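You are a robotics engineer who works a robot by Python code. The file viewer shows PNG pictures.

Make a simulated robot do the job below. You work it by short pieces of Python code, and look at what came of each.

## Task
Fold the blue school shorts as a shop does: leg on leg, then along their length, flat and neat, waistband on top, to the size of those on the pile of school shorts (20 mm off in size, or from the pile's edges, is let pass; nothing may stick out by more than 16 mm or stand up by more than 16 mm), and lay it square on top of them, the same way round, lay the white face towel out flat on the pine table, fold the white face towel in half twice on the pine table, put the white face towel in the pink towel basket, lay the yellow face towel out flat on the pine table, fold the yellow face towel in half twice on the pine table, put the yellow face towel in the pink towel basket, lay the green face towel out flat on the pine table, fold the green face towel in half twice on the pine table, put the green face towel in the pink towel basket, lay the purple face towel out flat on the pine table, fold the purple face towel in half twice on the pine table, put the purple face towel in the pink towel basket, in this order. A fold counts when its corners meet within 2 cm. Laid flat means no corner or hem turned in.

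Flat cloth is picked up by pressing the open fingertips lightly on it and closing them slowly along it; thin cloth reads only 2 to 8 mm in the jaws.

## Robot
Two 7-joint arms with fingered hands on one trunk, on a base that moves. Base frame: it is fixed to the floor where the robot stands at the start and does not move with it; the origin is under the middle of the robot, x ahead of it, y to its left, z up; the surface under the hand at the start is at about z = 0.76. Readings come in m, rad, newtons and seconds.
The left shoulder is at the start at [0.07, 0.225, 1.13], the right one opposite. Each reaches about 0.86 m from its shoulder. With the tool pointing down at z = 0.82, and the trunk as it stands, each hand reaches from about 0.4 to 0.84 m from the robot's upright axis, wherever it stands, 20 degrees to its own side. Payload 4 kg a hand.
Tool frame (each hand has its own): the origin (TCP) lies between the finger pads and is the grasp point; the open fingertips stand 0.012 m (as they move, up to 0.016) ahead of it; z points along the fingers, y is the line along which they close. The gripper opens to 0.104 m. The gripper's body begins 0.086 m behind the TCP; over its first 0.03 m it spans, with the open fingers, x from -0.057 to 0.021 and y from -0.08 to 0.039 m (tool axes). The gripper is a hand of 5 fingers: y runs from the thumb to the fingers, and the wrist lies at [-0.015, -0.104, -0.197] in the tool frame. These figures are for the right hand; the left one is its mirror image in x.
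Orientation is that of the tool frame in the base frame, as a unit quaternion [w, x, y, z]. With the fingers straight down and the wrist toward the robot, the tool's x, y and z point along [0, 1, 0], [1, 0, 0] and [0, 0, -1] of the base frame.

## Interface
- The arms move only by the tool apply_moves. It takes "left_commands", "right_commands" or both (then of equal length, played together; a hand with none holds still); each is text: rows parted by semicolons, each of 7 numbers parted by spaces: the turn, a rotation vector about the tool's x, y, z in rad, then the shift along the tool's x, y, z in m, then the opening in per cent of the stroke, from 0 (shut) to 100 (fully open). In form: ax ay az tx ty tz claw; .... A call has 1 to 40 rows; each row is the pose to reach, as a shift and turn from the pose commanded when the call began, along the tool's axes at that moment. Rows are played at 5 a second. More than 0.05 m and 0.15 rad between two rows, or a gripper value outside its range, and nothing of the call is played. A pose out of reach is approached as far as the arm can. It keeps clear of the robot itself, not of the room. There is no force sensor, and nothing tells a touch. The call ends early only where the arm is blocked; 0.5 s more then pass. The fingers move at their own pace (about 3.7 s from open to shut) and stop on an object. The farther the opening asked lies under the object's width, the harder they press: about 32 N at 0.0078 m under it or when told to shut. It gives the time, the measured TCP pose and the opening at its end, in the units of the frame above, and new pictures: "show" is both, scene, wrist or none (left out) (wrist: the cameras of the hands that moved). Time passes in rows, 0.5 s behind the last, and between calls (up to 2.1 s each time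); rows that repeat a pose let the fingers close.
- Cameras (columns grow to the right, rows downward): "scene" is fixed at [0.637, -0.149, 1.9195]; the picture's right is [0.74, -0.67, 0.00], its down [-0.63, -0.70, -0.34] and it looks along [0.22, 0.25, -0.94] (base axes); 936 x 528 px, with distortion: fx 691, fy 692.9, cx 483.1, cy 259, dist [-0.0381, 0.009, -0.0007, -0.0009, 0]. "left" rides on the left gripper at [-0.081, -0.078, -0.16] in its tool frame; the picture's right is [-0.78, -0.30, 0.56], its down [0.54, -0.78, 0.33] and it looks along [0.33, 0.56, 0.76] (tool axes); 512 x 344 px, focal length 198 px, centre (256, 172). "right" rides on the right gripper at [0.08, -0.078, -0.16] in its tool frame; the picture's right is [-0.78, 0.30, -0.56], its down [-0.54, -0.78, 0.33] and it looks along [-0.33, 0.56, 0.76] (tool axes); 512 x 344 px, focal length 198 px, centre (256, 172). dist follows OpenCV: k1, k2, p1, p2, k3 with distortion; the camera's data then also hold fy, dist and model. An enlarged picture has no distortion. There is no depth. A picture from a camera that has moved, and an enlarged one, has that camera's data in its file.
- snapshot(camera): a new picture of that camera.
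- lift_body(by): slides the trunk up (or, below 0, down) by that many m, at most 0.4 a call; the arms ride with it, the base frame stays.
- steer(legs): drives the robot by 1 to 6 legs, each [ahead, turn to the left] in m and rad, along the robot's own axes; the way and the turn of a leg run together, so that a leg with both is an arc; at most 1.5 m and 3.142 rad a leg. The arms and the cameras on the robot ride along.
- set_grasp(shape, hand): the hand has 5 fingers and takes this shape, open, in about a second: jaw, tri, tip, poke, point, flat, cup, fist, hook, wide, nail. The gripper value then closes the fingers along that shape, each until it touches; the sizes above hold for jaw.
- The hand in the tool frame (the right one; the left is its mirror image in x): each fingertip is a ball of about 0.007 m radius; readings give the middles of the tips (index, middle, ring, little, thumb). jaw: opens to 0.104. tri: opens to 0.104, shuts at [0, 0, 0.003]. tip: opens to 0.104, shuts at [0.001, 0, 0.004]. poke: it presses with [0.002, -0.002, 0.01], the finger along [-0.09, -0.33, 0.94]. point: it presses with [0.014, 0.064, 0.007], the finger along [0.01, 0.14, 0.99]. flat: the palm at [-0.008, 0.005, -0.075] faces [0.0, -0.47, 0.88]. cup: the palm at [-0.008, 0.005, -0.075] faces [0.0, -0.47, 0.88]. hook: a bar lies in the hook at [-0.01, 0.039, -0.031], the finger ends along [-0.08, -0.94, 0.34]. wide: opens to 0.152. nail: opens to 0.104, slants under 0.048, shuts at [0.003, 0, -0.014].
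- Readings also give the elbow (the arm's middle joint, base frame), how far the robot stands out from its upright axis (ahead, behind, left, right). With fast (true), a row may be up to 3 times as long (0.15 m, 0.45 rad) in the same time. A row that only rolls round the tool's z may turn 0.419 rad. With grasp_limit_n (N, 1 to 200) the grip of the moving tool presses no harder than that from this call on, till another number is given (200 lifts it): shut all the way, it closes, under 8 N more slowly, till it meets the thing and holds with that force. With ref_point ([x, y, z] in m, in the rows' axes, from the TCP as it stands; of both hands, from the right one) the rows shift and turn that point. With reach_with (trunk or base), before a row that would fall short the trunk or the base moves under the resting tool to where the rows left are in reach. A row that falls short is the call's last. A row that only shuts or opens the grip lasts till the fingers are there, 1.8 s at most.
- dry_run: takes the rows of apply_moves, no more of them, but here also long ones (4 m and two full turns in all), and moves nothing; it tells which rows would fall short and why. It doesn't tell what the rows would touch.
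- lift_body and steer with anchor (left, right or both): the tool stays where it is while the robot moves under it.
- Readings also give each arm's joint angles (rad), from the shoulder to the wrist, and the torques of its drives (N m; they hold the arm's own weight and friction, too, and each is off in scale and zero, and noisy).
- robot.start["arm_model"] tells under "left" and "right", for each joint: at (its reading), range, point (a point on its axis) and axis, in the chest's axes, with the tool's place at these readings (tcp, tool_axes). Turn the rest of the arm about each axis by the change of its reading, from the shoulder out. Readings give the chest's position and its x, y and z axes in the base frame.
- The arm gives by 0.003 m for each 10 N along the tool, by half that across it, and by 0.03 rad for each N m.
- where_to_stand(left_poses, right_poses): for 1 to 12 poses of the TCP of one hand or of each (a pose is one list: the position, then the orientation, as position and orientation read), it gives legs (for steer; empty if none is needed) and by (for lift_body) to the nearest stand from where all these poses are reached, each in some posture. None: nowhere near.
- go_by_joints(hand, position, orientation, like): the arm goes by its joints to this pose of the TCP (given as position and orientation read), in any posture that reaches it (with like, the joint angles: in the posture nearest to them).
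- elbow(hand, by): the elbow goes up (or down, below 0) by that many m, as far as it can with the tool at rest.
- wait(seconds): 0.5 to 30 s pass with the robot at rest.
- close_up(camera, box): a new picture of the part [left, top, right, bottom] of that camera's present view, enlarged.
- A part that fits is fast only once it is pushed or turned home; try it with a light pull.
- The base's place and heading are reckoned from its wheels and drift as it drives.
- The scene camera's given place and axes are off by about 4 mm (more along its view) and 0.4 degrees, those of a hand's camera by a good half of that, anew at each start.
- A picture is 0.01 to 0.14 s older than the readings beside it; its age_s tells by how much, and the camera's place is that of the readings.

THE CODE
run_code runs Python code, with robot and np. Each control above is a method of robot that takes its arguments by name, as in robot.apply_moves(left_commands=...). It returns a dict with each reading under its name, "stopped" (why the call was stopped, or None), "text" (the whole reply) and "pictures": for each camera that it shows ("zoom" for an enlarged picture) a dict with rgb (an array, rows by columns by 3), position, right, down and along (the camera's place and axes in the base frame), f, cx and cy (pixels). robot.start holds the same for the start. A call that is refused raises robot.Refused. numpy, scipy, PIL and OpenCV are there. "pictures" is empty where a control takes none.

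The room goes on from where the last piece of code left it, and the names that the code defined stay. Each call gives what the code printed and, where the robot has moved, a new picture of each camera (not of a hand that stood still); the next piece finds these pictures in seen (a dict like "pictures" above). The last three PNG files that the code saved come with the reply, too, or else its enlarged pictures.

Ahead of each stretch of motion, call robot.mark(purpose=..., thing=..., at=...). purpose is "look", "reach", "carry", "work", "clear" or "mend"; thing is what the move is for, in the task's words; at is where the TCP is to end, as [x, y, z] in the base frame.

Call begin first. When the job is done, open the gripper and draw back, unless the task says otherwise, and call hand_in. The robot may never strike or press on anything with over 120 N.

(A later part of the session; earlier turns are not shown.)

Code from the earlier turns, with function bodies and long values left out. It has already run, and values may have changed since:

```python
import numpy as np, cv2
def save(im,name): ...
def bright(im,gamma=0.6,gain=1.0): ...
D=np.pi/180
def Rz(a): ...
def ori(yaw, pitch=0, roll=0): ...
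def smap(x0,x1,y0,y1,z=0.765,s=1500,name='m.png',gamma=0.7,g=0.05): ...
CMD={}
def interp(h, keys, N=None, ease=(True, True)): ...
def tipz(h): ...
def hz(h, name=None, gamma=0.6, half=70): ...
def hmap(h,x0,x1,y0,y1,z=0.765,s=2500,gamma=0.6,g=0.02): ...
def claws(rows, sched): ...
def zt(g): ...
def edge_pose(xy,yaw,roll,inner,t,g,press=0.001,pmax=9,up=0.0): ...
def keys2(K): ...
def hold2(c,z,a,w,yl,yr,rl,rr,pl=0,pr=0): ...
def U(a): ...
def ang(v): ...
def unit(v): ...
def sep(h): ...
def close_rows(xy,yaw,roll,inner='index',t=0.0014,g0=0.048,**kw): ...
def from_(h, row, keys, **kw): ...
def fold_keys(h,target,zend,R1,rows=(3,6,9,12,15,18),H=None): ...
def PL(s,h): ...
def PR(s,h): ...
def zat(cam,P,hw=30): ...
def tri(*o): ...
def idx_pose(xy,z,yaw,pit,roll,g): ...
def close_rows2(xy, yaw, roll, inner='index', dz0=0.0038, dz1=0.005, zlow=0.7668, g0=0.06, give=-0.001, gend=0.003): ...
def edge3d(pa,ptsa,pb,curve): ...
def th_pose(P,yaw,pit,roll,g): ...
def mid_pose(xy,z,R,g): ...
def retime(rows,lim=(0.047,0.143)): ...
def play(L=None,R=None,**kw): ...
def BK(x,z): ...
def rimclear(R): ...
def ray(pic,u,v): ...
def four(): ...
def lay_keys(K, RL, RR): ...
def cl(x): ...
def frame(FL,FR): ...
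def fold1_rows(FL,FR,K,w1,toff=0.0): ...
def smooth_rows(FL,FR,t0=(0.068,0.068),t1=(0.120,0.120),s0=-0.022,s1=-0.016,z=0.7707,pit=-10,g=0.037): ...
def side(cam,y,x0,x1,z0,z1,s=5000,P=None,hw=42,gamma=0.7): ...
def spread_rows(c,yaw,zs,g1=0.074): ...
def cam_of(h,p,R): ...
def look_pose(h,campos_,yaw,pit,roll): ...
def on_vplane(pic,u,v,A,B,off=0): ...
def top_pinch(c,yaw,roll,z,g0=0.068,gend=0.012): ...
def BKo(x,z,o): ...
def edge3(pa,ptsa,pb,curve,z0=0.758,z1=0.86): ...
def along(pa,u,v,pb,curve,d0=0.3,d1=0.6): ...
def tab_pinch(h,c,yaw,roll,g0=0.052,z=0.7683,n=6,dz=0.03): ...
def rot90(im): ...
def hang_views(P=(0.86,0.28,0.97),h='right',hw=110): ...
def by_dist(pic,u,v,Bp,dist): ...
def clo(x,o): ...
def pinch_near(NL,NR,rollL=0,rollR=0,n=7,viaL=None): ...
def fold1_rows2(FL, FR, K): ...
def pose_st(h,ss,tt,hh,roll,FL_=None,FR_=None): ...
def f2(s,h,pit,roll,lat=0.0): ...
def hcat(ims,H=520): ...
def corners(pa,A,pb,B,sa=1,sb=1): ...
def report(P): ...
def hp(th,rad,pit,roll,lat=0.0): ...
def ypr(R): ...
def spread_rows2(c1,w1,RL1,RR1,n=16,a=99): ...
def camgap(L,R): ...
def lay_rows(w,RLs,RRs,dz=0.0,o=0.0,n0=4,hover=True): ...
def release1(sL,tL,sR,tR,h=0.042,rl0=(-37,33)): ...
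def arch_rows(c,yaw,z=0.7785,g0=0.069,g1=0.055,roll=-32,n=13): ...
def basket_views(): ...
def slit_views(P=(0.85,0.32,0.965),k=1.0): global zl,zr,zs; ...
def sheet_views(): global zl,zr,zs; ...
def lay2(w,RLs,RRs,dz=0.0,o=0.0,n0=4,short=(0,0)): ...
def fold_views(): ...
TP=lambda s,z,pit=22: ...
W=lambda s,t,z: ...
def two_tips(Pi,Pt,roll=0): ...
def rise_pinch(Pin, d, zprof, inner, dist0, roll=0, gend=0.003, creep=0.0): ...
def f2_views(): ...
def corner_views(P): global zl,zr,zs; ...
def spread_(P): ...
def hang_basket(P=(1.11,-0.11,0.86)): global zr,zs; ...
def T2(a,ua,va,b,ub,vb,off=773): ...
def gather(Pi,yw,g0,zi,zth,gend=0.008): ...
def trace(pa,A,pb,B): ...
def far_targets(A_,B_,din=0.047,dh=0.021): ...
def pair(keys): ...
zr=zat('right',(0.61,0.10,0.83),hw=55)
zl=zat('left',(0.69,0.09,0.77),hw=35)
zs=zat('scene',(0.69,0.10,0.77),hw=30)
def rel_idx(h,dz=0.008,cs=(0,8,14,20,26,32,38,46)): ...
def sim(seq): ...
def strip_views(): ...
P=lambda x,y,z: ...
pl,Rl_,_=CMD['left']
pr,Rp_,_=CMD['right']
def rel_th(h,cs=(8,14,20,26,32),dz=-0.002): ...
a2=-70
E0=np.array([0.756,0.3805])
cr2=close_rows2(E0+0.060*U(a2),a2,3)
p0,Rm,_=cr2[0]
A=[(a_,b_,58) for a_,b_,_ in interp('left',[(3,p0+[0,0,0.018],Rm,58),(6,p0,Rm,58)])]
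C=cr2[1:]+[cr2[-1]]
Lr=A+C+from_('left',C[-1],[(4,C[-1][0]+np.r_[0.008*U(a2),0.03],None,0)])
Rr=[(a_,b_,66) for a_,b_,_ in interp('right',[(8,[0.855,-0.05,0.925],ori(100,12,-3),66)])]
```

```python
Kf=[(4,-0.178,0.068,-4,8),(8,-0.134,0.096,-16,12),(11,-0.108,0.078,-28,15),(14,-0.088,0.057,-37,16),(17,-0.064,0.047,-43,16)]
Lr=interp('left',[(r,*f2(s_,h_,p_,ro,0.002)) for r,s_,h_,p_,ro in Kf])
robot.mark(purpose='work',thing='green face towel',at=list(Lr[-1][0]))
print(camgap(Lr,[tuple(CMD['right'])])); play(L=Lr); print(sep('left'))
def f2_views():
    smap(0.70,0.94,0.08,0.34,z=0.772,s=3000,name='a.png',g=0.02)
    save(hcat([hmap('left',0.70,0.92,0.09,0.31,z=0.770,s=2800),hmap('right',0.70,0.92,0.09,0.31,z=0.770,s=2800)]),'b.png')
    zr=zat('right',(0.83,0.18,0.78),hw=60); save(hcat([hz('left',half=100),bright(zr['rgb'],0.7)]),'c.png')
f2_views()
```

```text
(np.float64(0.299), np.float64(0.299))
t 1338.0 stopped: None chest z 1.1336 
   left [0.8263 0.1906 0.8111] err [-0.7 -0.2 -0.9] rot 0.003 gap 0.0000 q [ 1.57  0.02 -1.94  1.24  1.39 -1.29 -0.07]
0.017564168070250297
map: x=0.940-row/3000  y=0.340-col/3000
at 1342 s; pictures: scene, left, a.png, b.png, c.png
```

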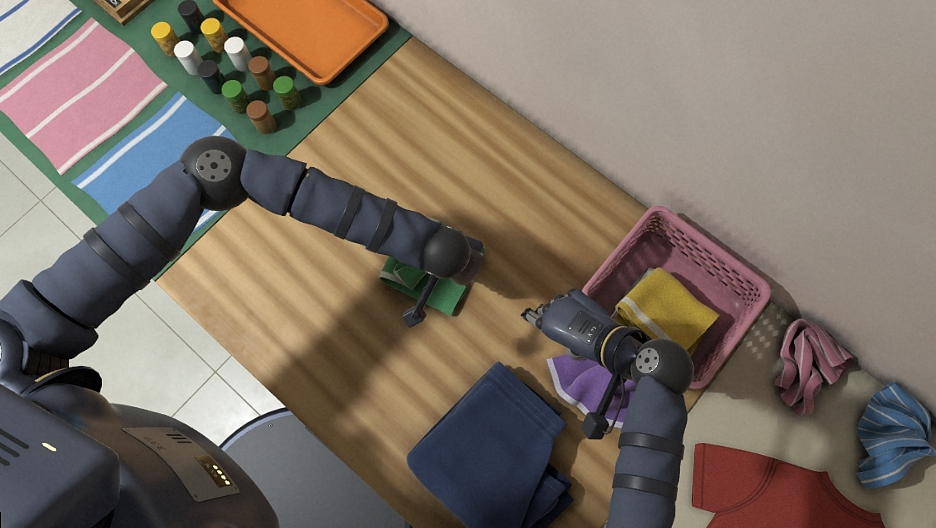

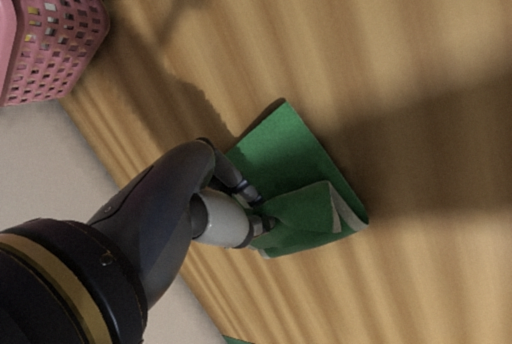

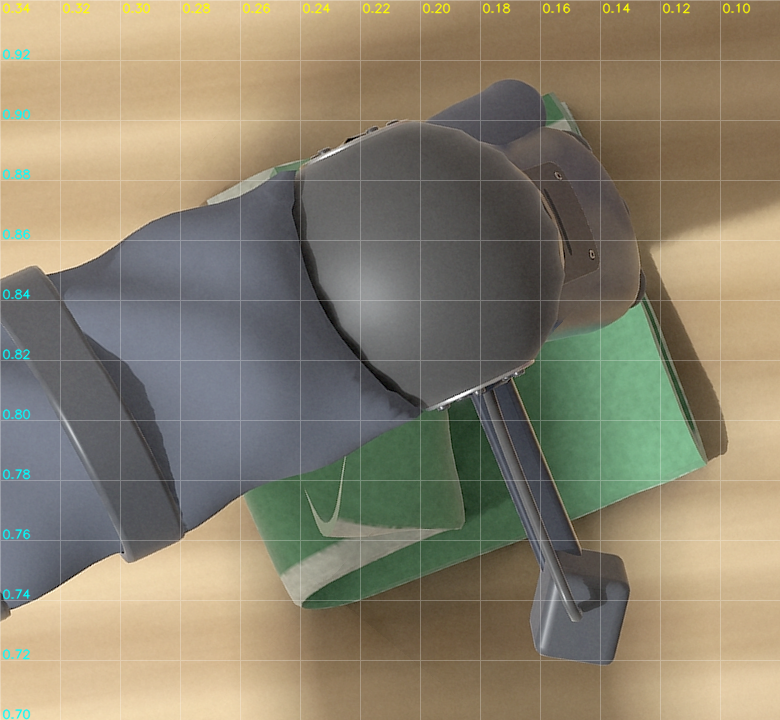

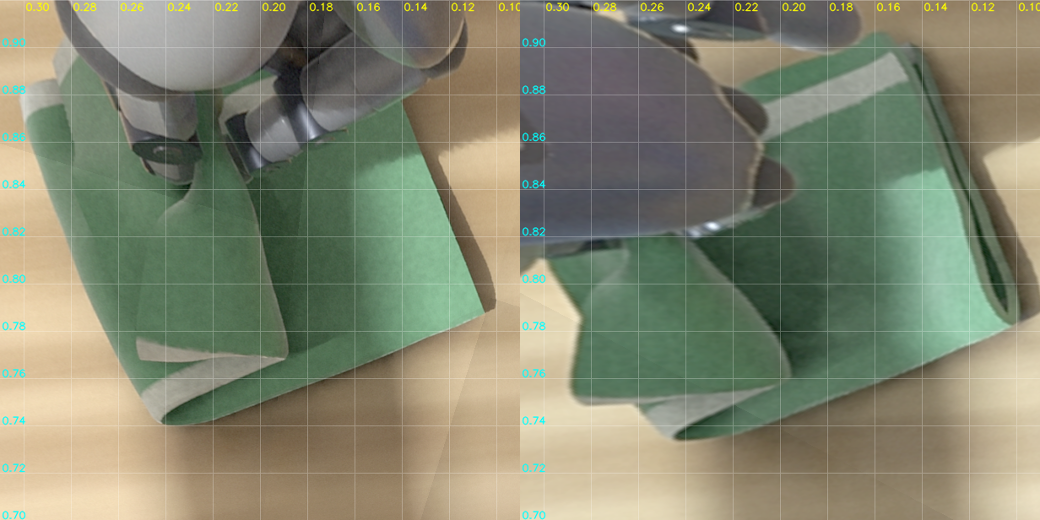

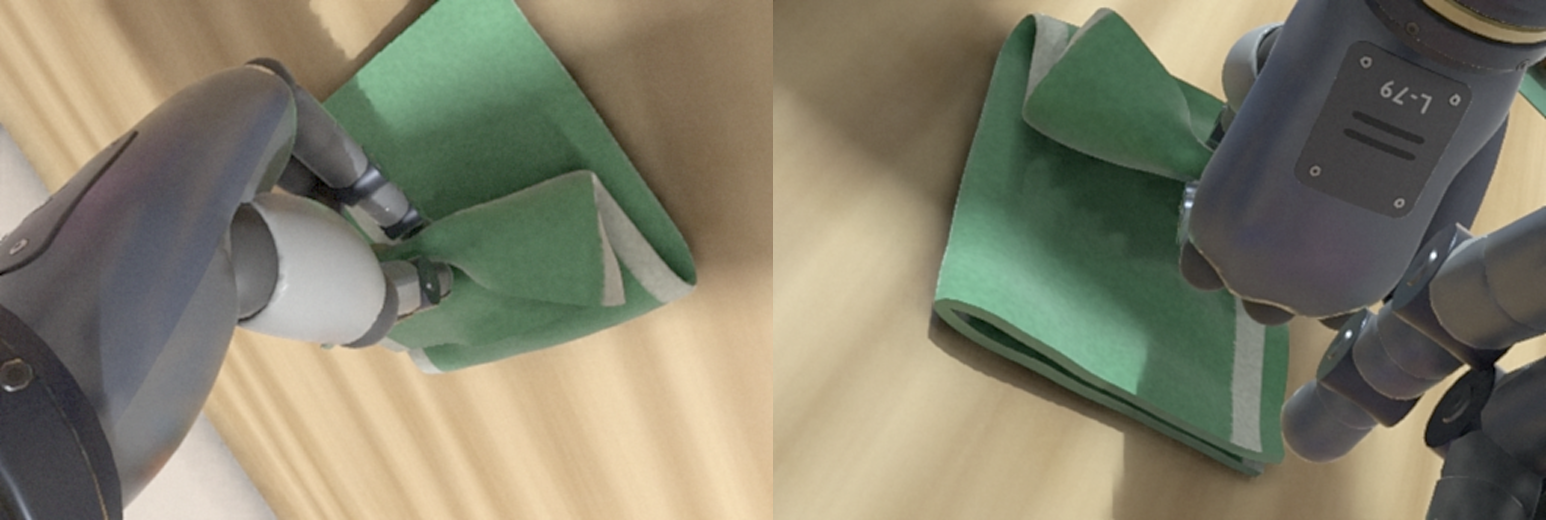

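```python
Lr=interp('left',[(4,*f2(-0.041,0.046,-43,16,0.001))])
def rel2(row,adv=0.024):
    p,Rm,_=row; Pt=p+Rm@np.array([0,-0.010,zt(0.003)]); out=[]
    for i in range(1,10):
        f=i/9; c=6+54*f; out.append((*th_pose(Pt+np.r_[adv*f*U(a2),0],a2,-43+50*f,16-6*f,c/100*0.104),c))
    return out
B=rel2(Lr[-1]); Lr+=B
robot.mark(purpose='work',thing='green face towel',at=list(Lr[-1][0]))
play(L=Lr); f2_views()
```

```text
t 1344.5 stopped: None chest z 1.1336 
   left [0.8495 0.1189 0.8216] err [-0.3  0.4 -0.4] rot 0.003 gap 0.0621 q [ 1.32  0.37 -1.6   1.46  1.46 -0.65 -0.4 ]
map: x=0.940-row/3000  y=0.340-col/3000
at 1345 s; pictures: scene, left, a.png, b.png, c.png
```

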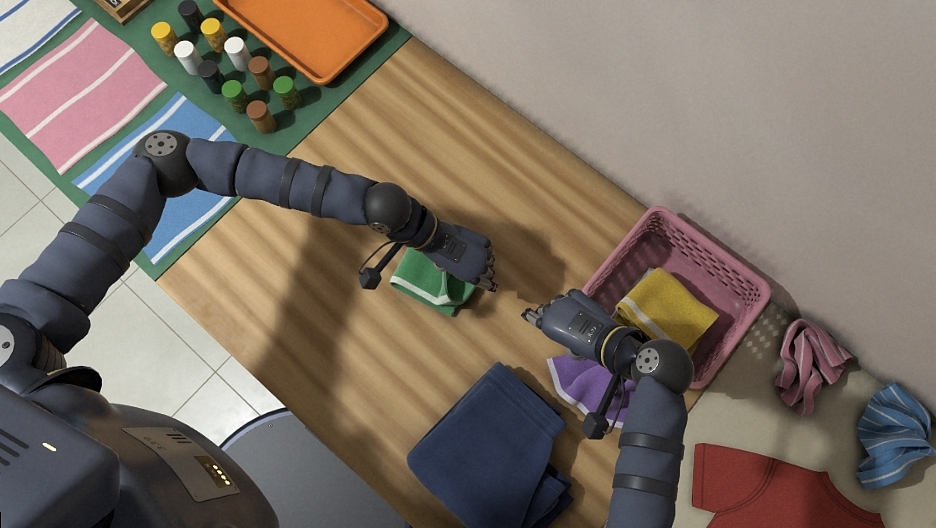

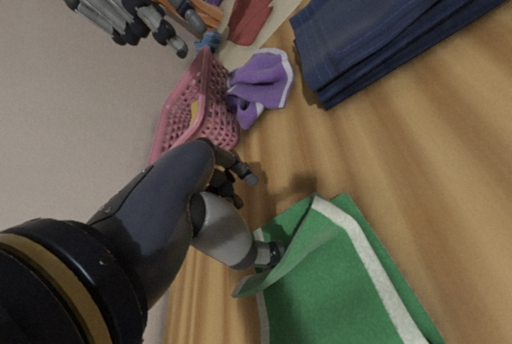

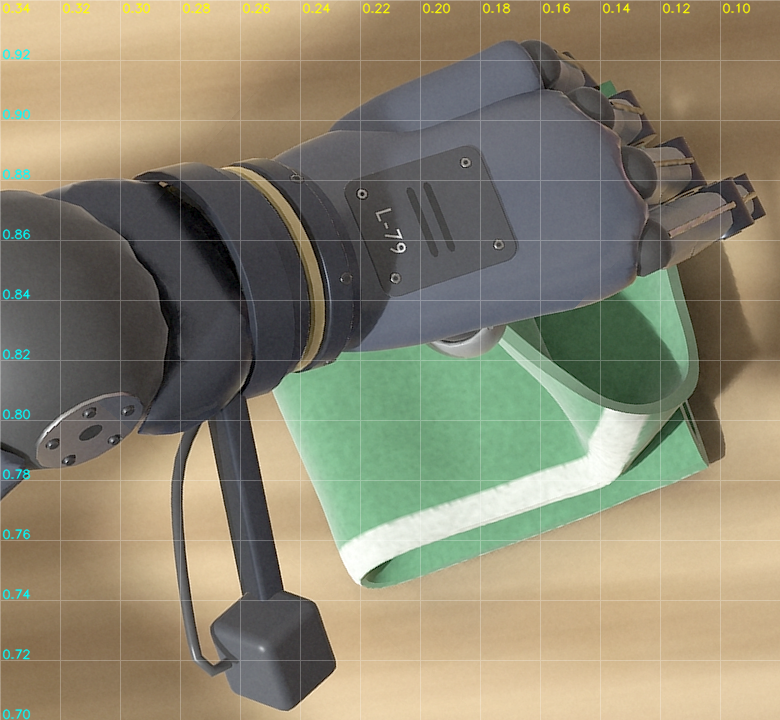

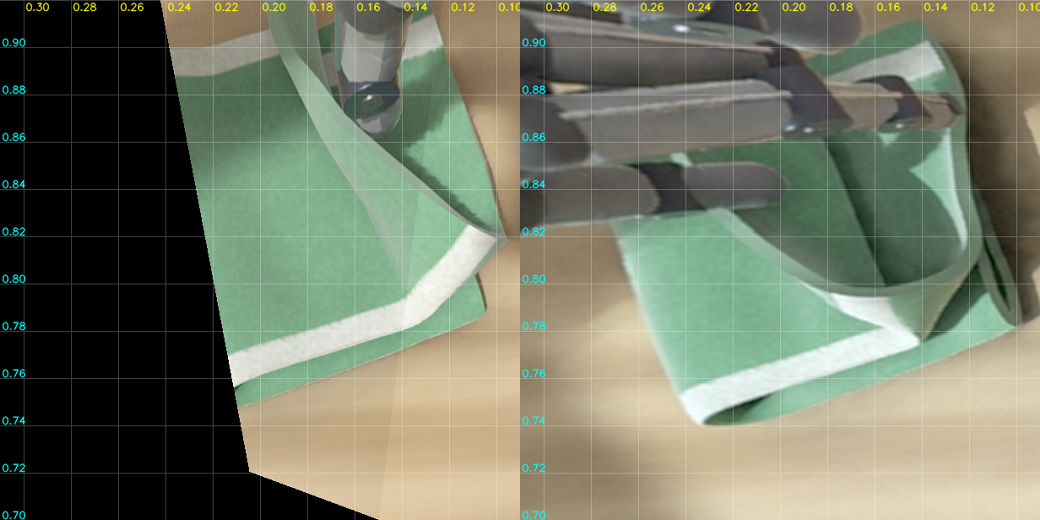

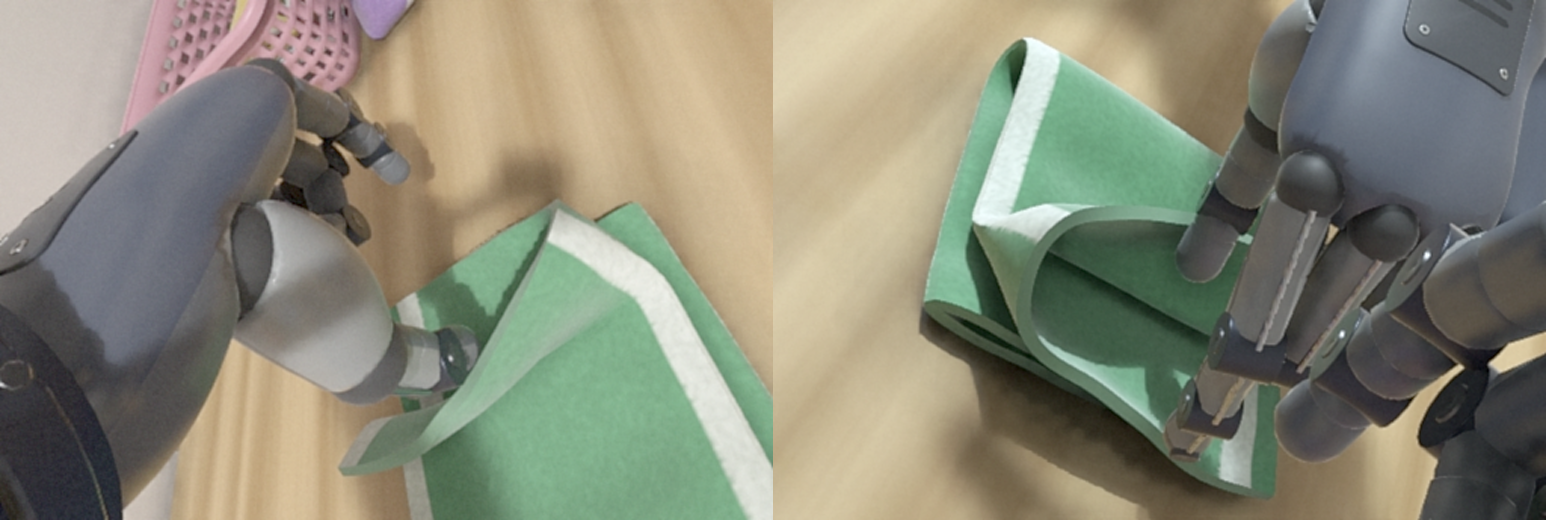

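```python
pl,Rl_,c=CMD['left']
Lr=interp('left',[(4,pl+np.r_[0.016*U(a2),0.03],None,c),(7,pl+np.r_[0.012*U(a2),0.07],None,c),(15,[0.80,0.30,0.90],ori(-66,4,8),c)])
robot.mark(purpose='clear',thing='green face towel',at=list(Lr[-1][0]))
play(L=Lr); f2_views()
```

```text
t 1348.7 stopped: None chest z 1.1321 
   left [0.7992 0.3002 0.8994] err [-0.8  0.2 -0.6] rot 0.002 gap 0.0623 q [ 1.42  0.87 -1.5   1.76  1.7  -0.85 -0.57]
map: x=0.940-row/3000  y=0.340-col/3000
at 1349 s; pictures: scene, left, a.png, b.png, c.png
```

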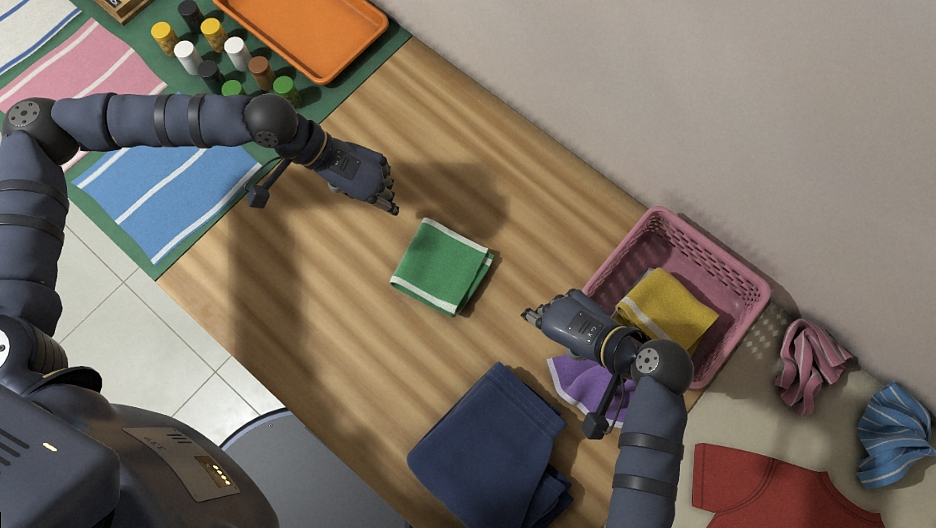

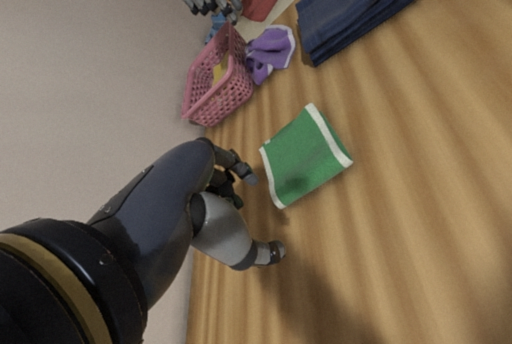

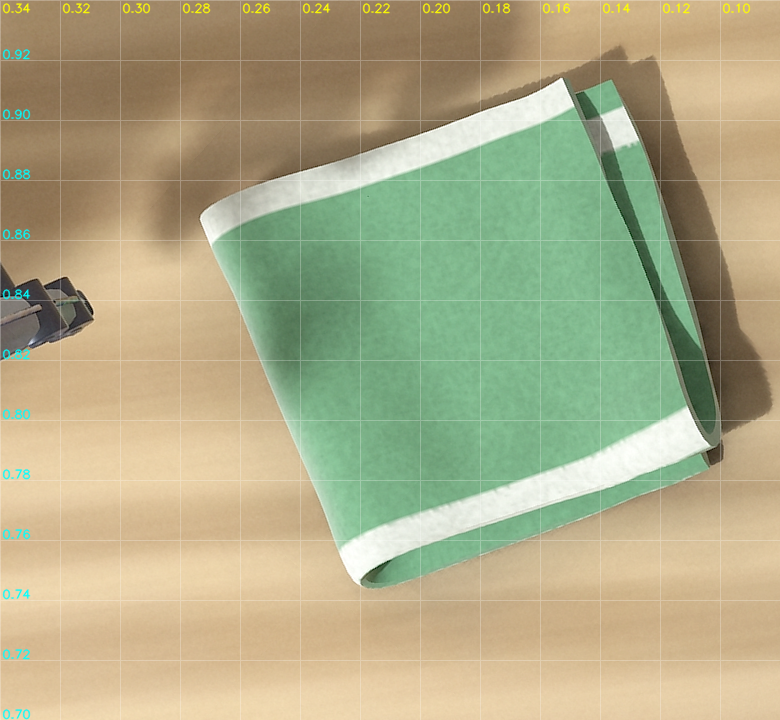

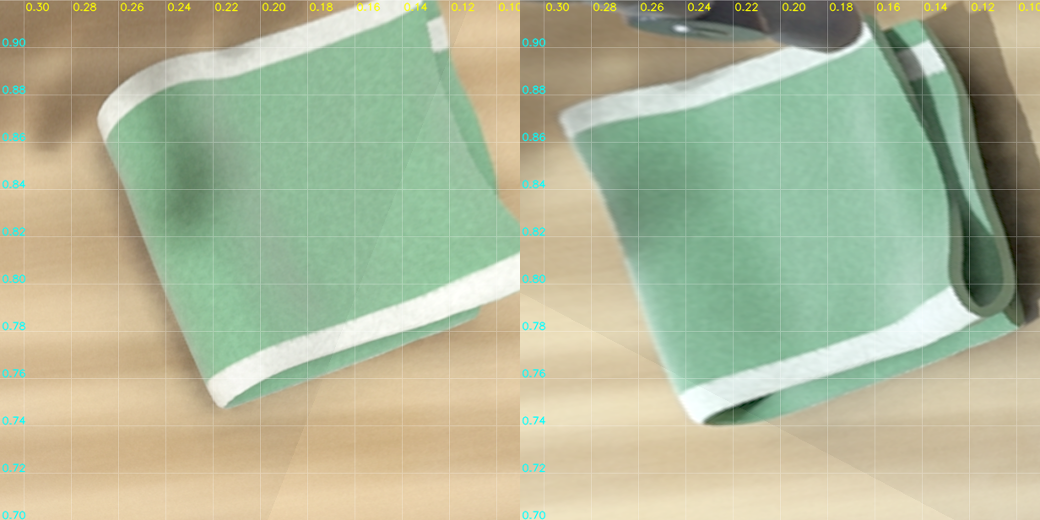

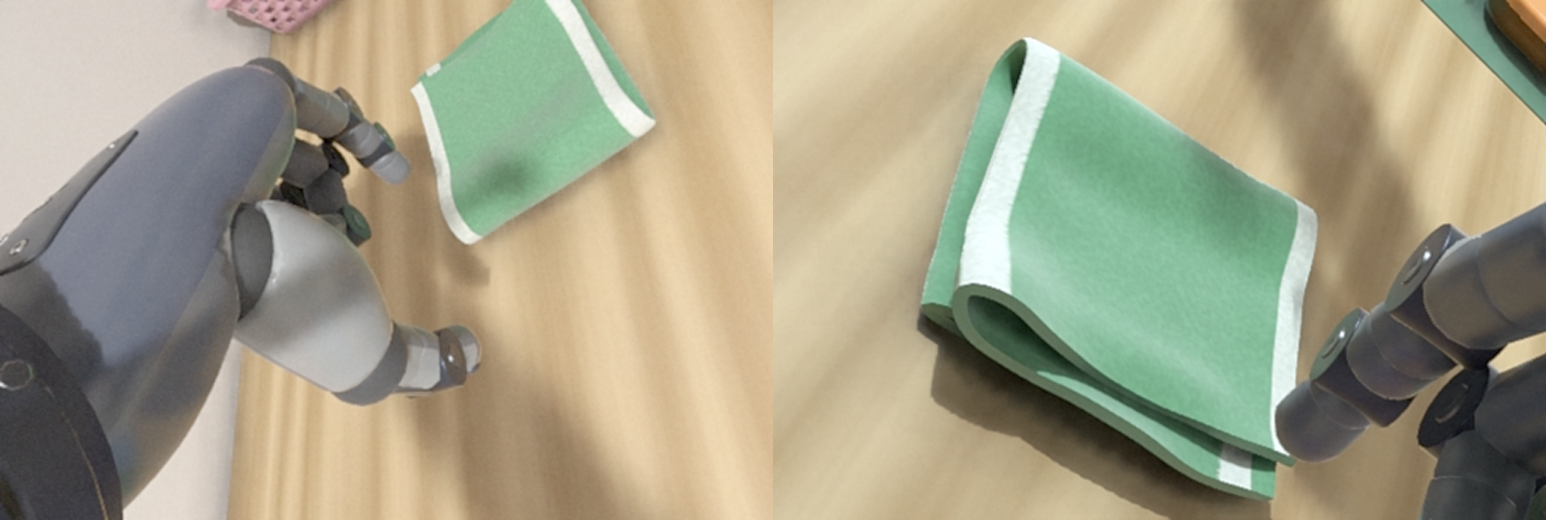

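```python
corner_views((0.908,0.145,0.78))
```

```text
at 1349 s; pictures: a.png, b.png, c.png
```

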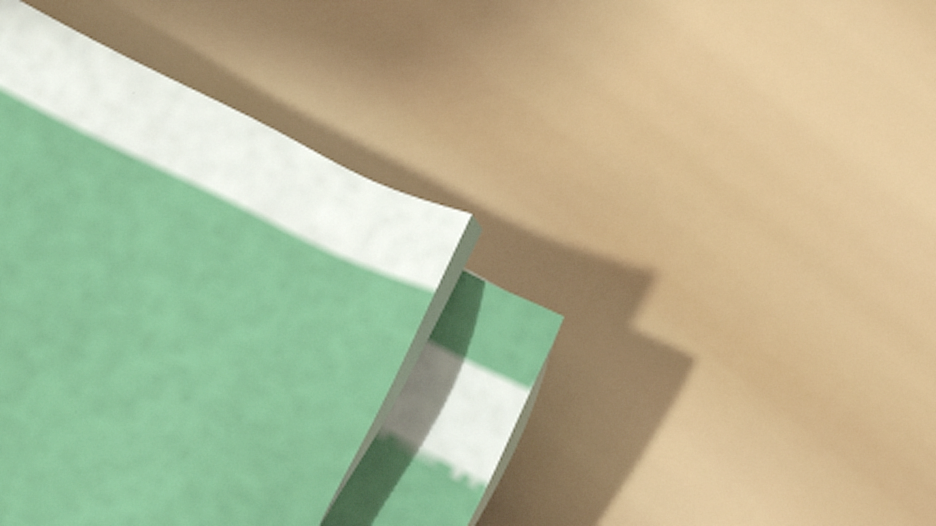

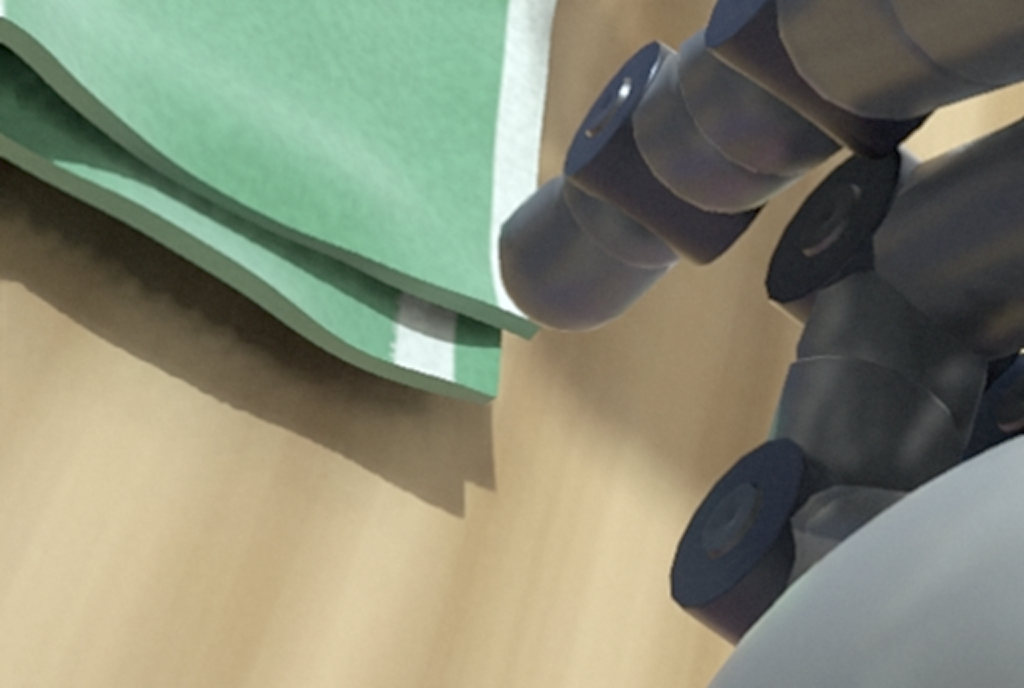

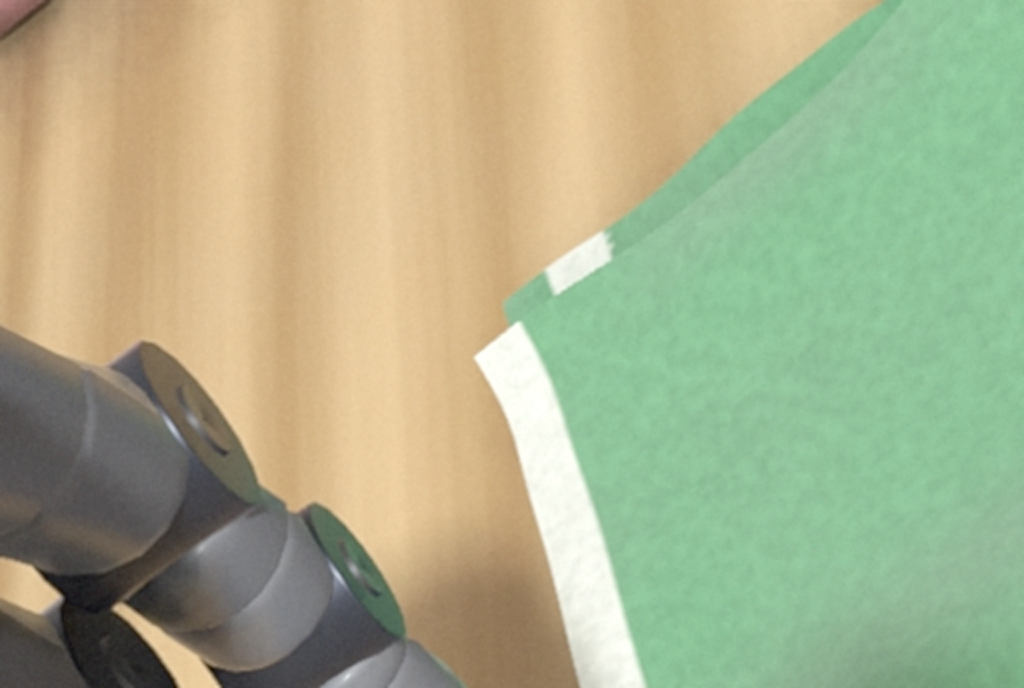

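```python
c3=tri((zs,563,317),(zr,497/2,397/2),(zl,505/2,303/2)); c4=tri((zs,472,214),(zr,538/2,325/2),(zl,474/2,356/2)); print(c3,c4)
print(tri((zr,497/2,397/2),(zl,505/2,303/2)),tri((zr,538/2,325/2),(zl,474/2,356/2)))
spread_({'1':np.array([0.906,0.1555,0.765]),'2':np.array([0.9085,0.156,0.773]),'3':c3[0],'4':c4[0]})
```

```text
(array([0.9114, 0.1342, 0.7786]), np.float64(0.0022383821275399657)) (array([0.9099, 0.1484, 0.7864]), np.float64(0.002993337515559164))
(array([0.9111, 0.1342, 0.7787]), np.float64(0.0020354994954117547)) (array([0.9096, 0.1483, 0.7864]), np.float64(0.0026844431423634725))
1 2 planar 2.5  3D 8.4
1 3 planar 21.9  3D 25.8
1 4 planar 8.1  3D 22.9
2 3 planar 21.9  3D 22.7
2 4 planar 7.8  3D 15.5
3 4 planar 14.2  3D 16.2
at 1349 s; pictures: none, as the robot has not moved
```

```python
g=0.0623; c=CMD['left'][2]; S0=np.array([0.820,0.231]); P=lambda xy,z: idx_pose(xy,z,-68,0,4,g)
Lr=interp('left',[(6,*P(S0,0.812),c),(9,*P(S0,0.7895),c)])
robot.mark(purpose='work',thing='green face towel',at=list(Lr[-1][0]))
play(L=Lr); tipz('left')
zl=zat('left',(0.82,0.23,0.78),hw=60); zr=zat('right',(0.82,0.23,0.78),hw=30)
save(hcat([bright(zl['rgb'],0.7),bright(zr['rgb'],0.7)]),'c.png')
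```

```text
t 1350.9 stopped: None chest z 1.1345 
   left [0.8045 0.2669 0.7919] err [-0.5 -0.8 -0.4] rot 0.003 gap 0.0623 q [ 1.27  0.7  -1.58  1.58  1.62 -0.78 -0.6 ]
   left tips [[0.8194, 0.2317, 0.7877], [0.8077, 0.2715, 0.8392], [0.8211, 0.2813, 0.8485], [0.7906, 0.303, 0.7891]]
at 1351 s; pictures: scene, left, c.png
```

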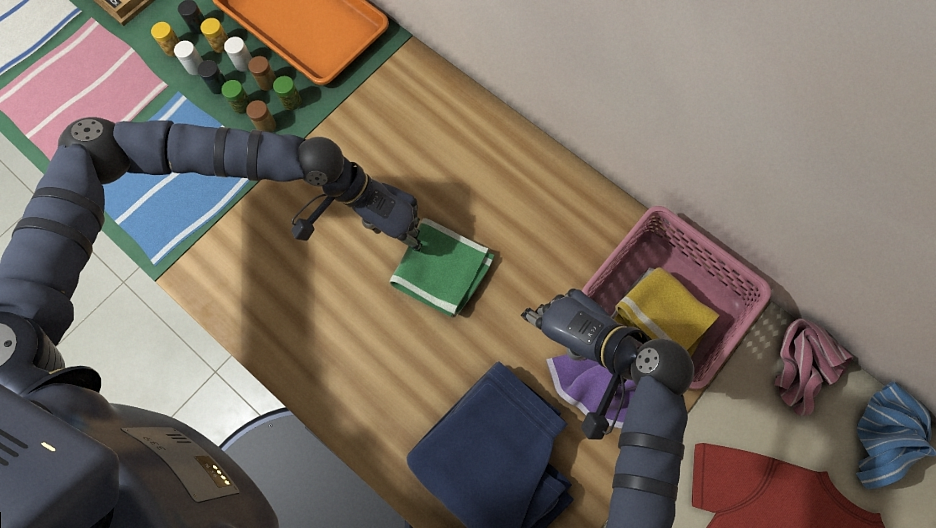

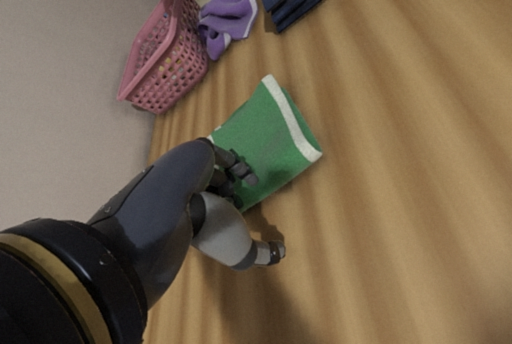

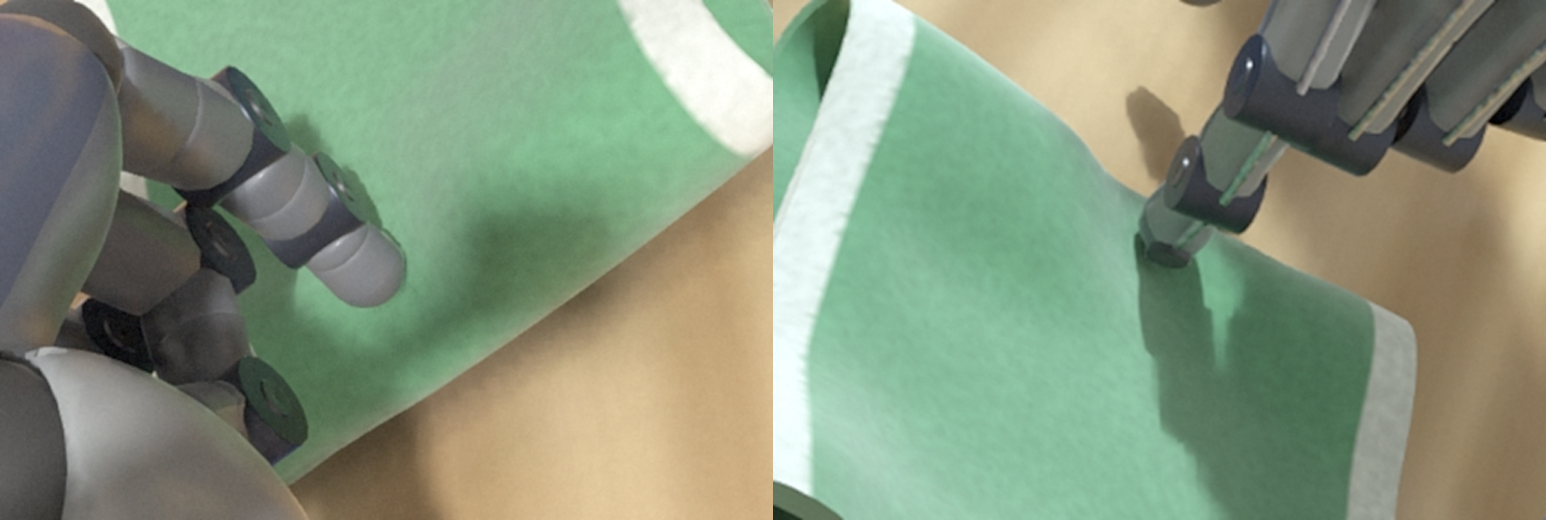

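```python
Lr=interp('left',[(5,*P(S0-0.011*U(-68),0.7908),c)])
play(L=Lr); f2_views()
```

```text
t 1352.3 stopped: None chest z 1.1345 
   left [0.7999 0.2775 0.7934] err [-0.9 -0.4 -0.2] rot 0.003 gap 0.0625 q [ 1.26  0.73 -1.57  1.6   1.63 -0.78 -0.62]
map: x=0.940-row/3000  y=0.340-col/3000
at 1352 s; pictures: scene, left, a.png, b.png, c.png
```

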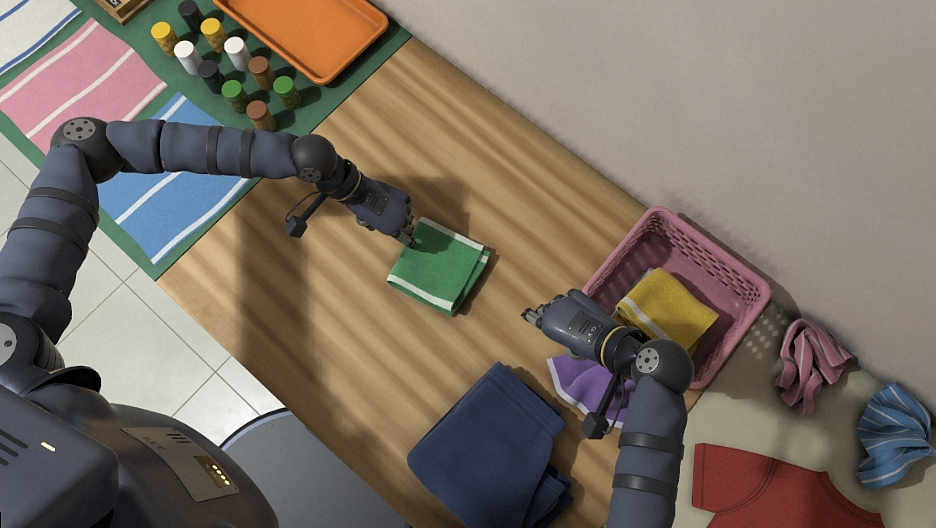

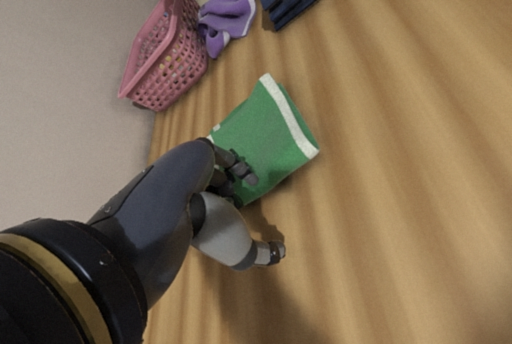

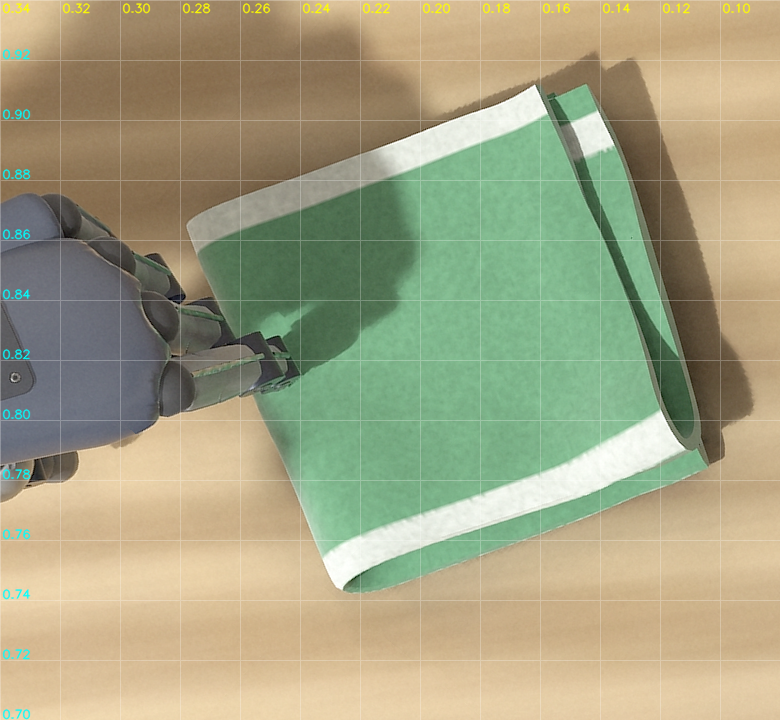

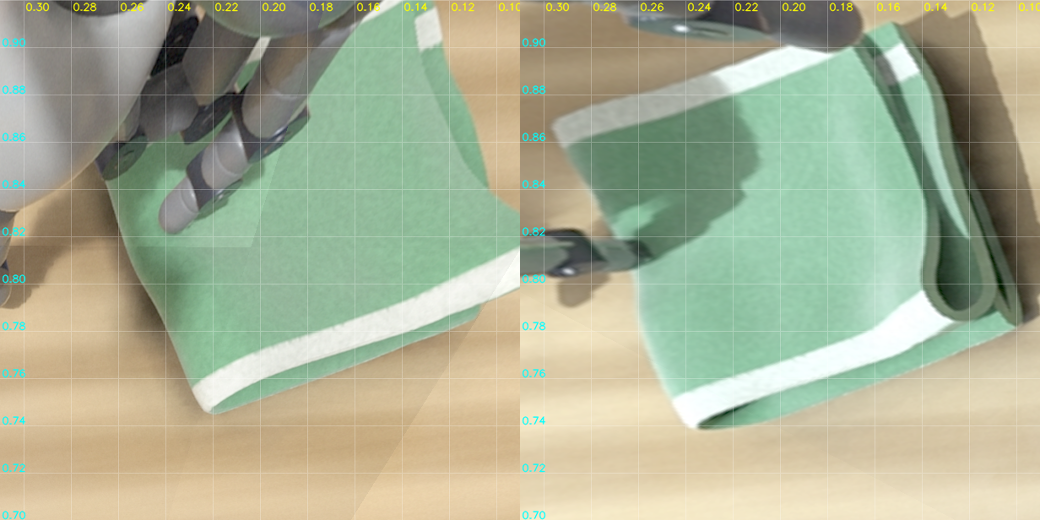

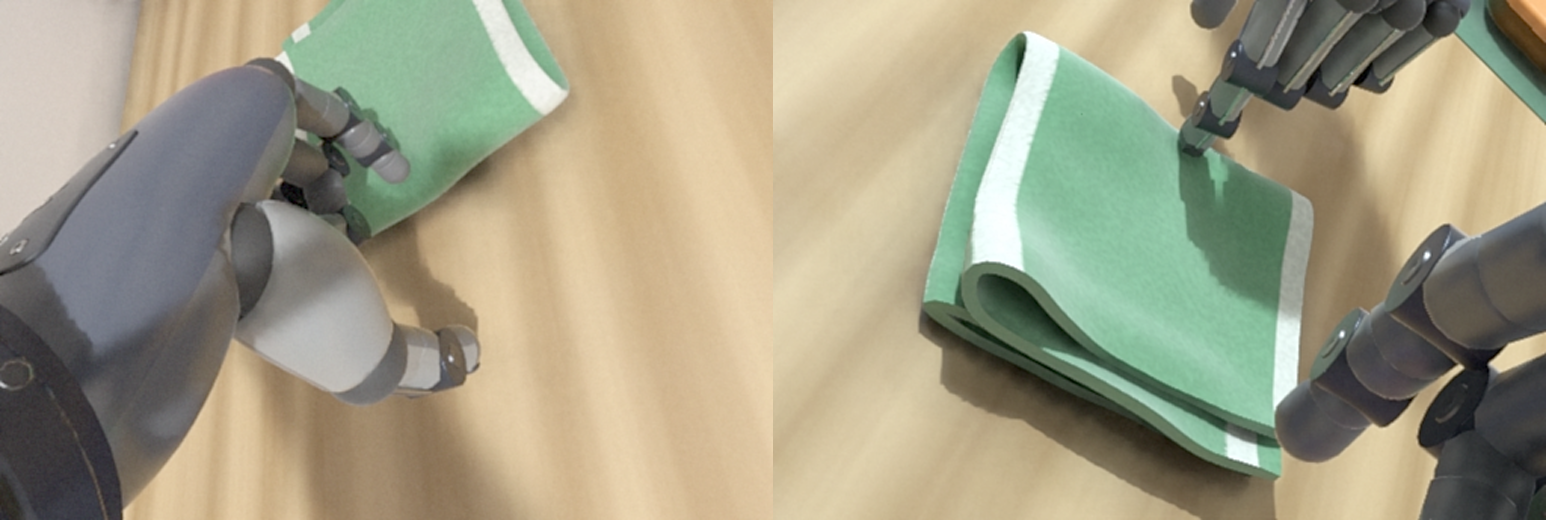

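```python
pl,_=P(S0-0.0135*U(-68),0.7908)
Lr=interp('left',[(2,pl,None,c),(5,pl+[0,0,0.025],None,c),(14,[0.79,0.385,0.90],ori(-60,5,8),c)])
gR=0.0701; cR=CMD['right'][2]; Pc=np.array([0.888,0.165]); Q=lambda z,d=0: idx_pose(Pc+d*U(110),z,104,-12,-4,gR)
Rr=[(a_,b_,cR) for a_,b_,_ in interp('right',[(3,None,None,cR),(11,*Q(0.81),cR),(15,*Q(0.7805),cR),(20,*Q(0.7805),cR),(23,*Q(0.81),cR),(27,*Q(0.85,-0.05),cR)])]
robot.mark(purpose='work',thing='green face towel',at=list(Rr[15][0]))
print(camgap(Lr,Rr)); play(L=Lr,R=Rr); corner_views((0.908,0.15,0.78))
```

```text
(np.float64(0.358), np.float64(0.439))
t 1358.3 stopped: None chest z 1.1327 
   left [0.7892 0.3848 0.9   ] err [-0.8 -0.2  0. ] rot 0.007 gap 0.0625 q [ 1.4   1.06 -1.48  1.75  1.79 -0.85 -0.69]
   right [0.9133 0.0772 0.8615] err [-1.2  0.2 -0.1] rot 0.001 gap 0.0714 q [ 1.54  0.44 -1.71  1.1   1.98 -1.14 -1.11]
at 1358 s; pictures: scene, right, left, a.png, b.png, c.png
```

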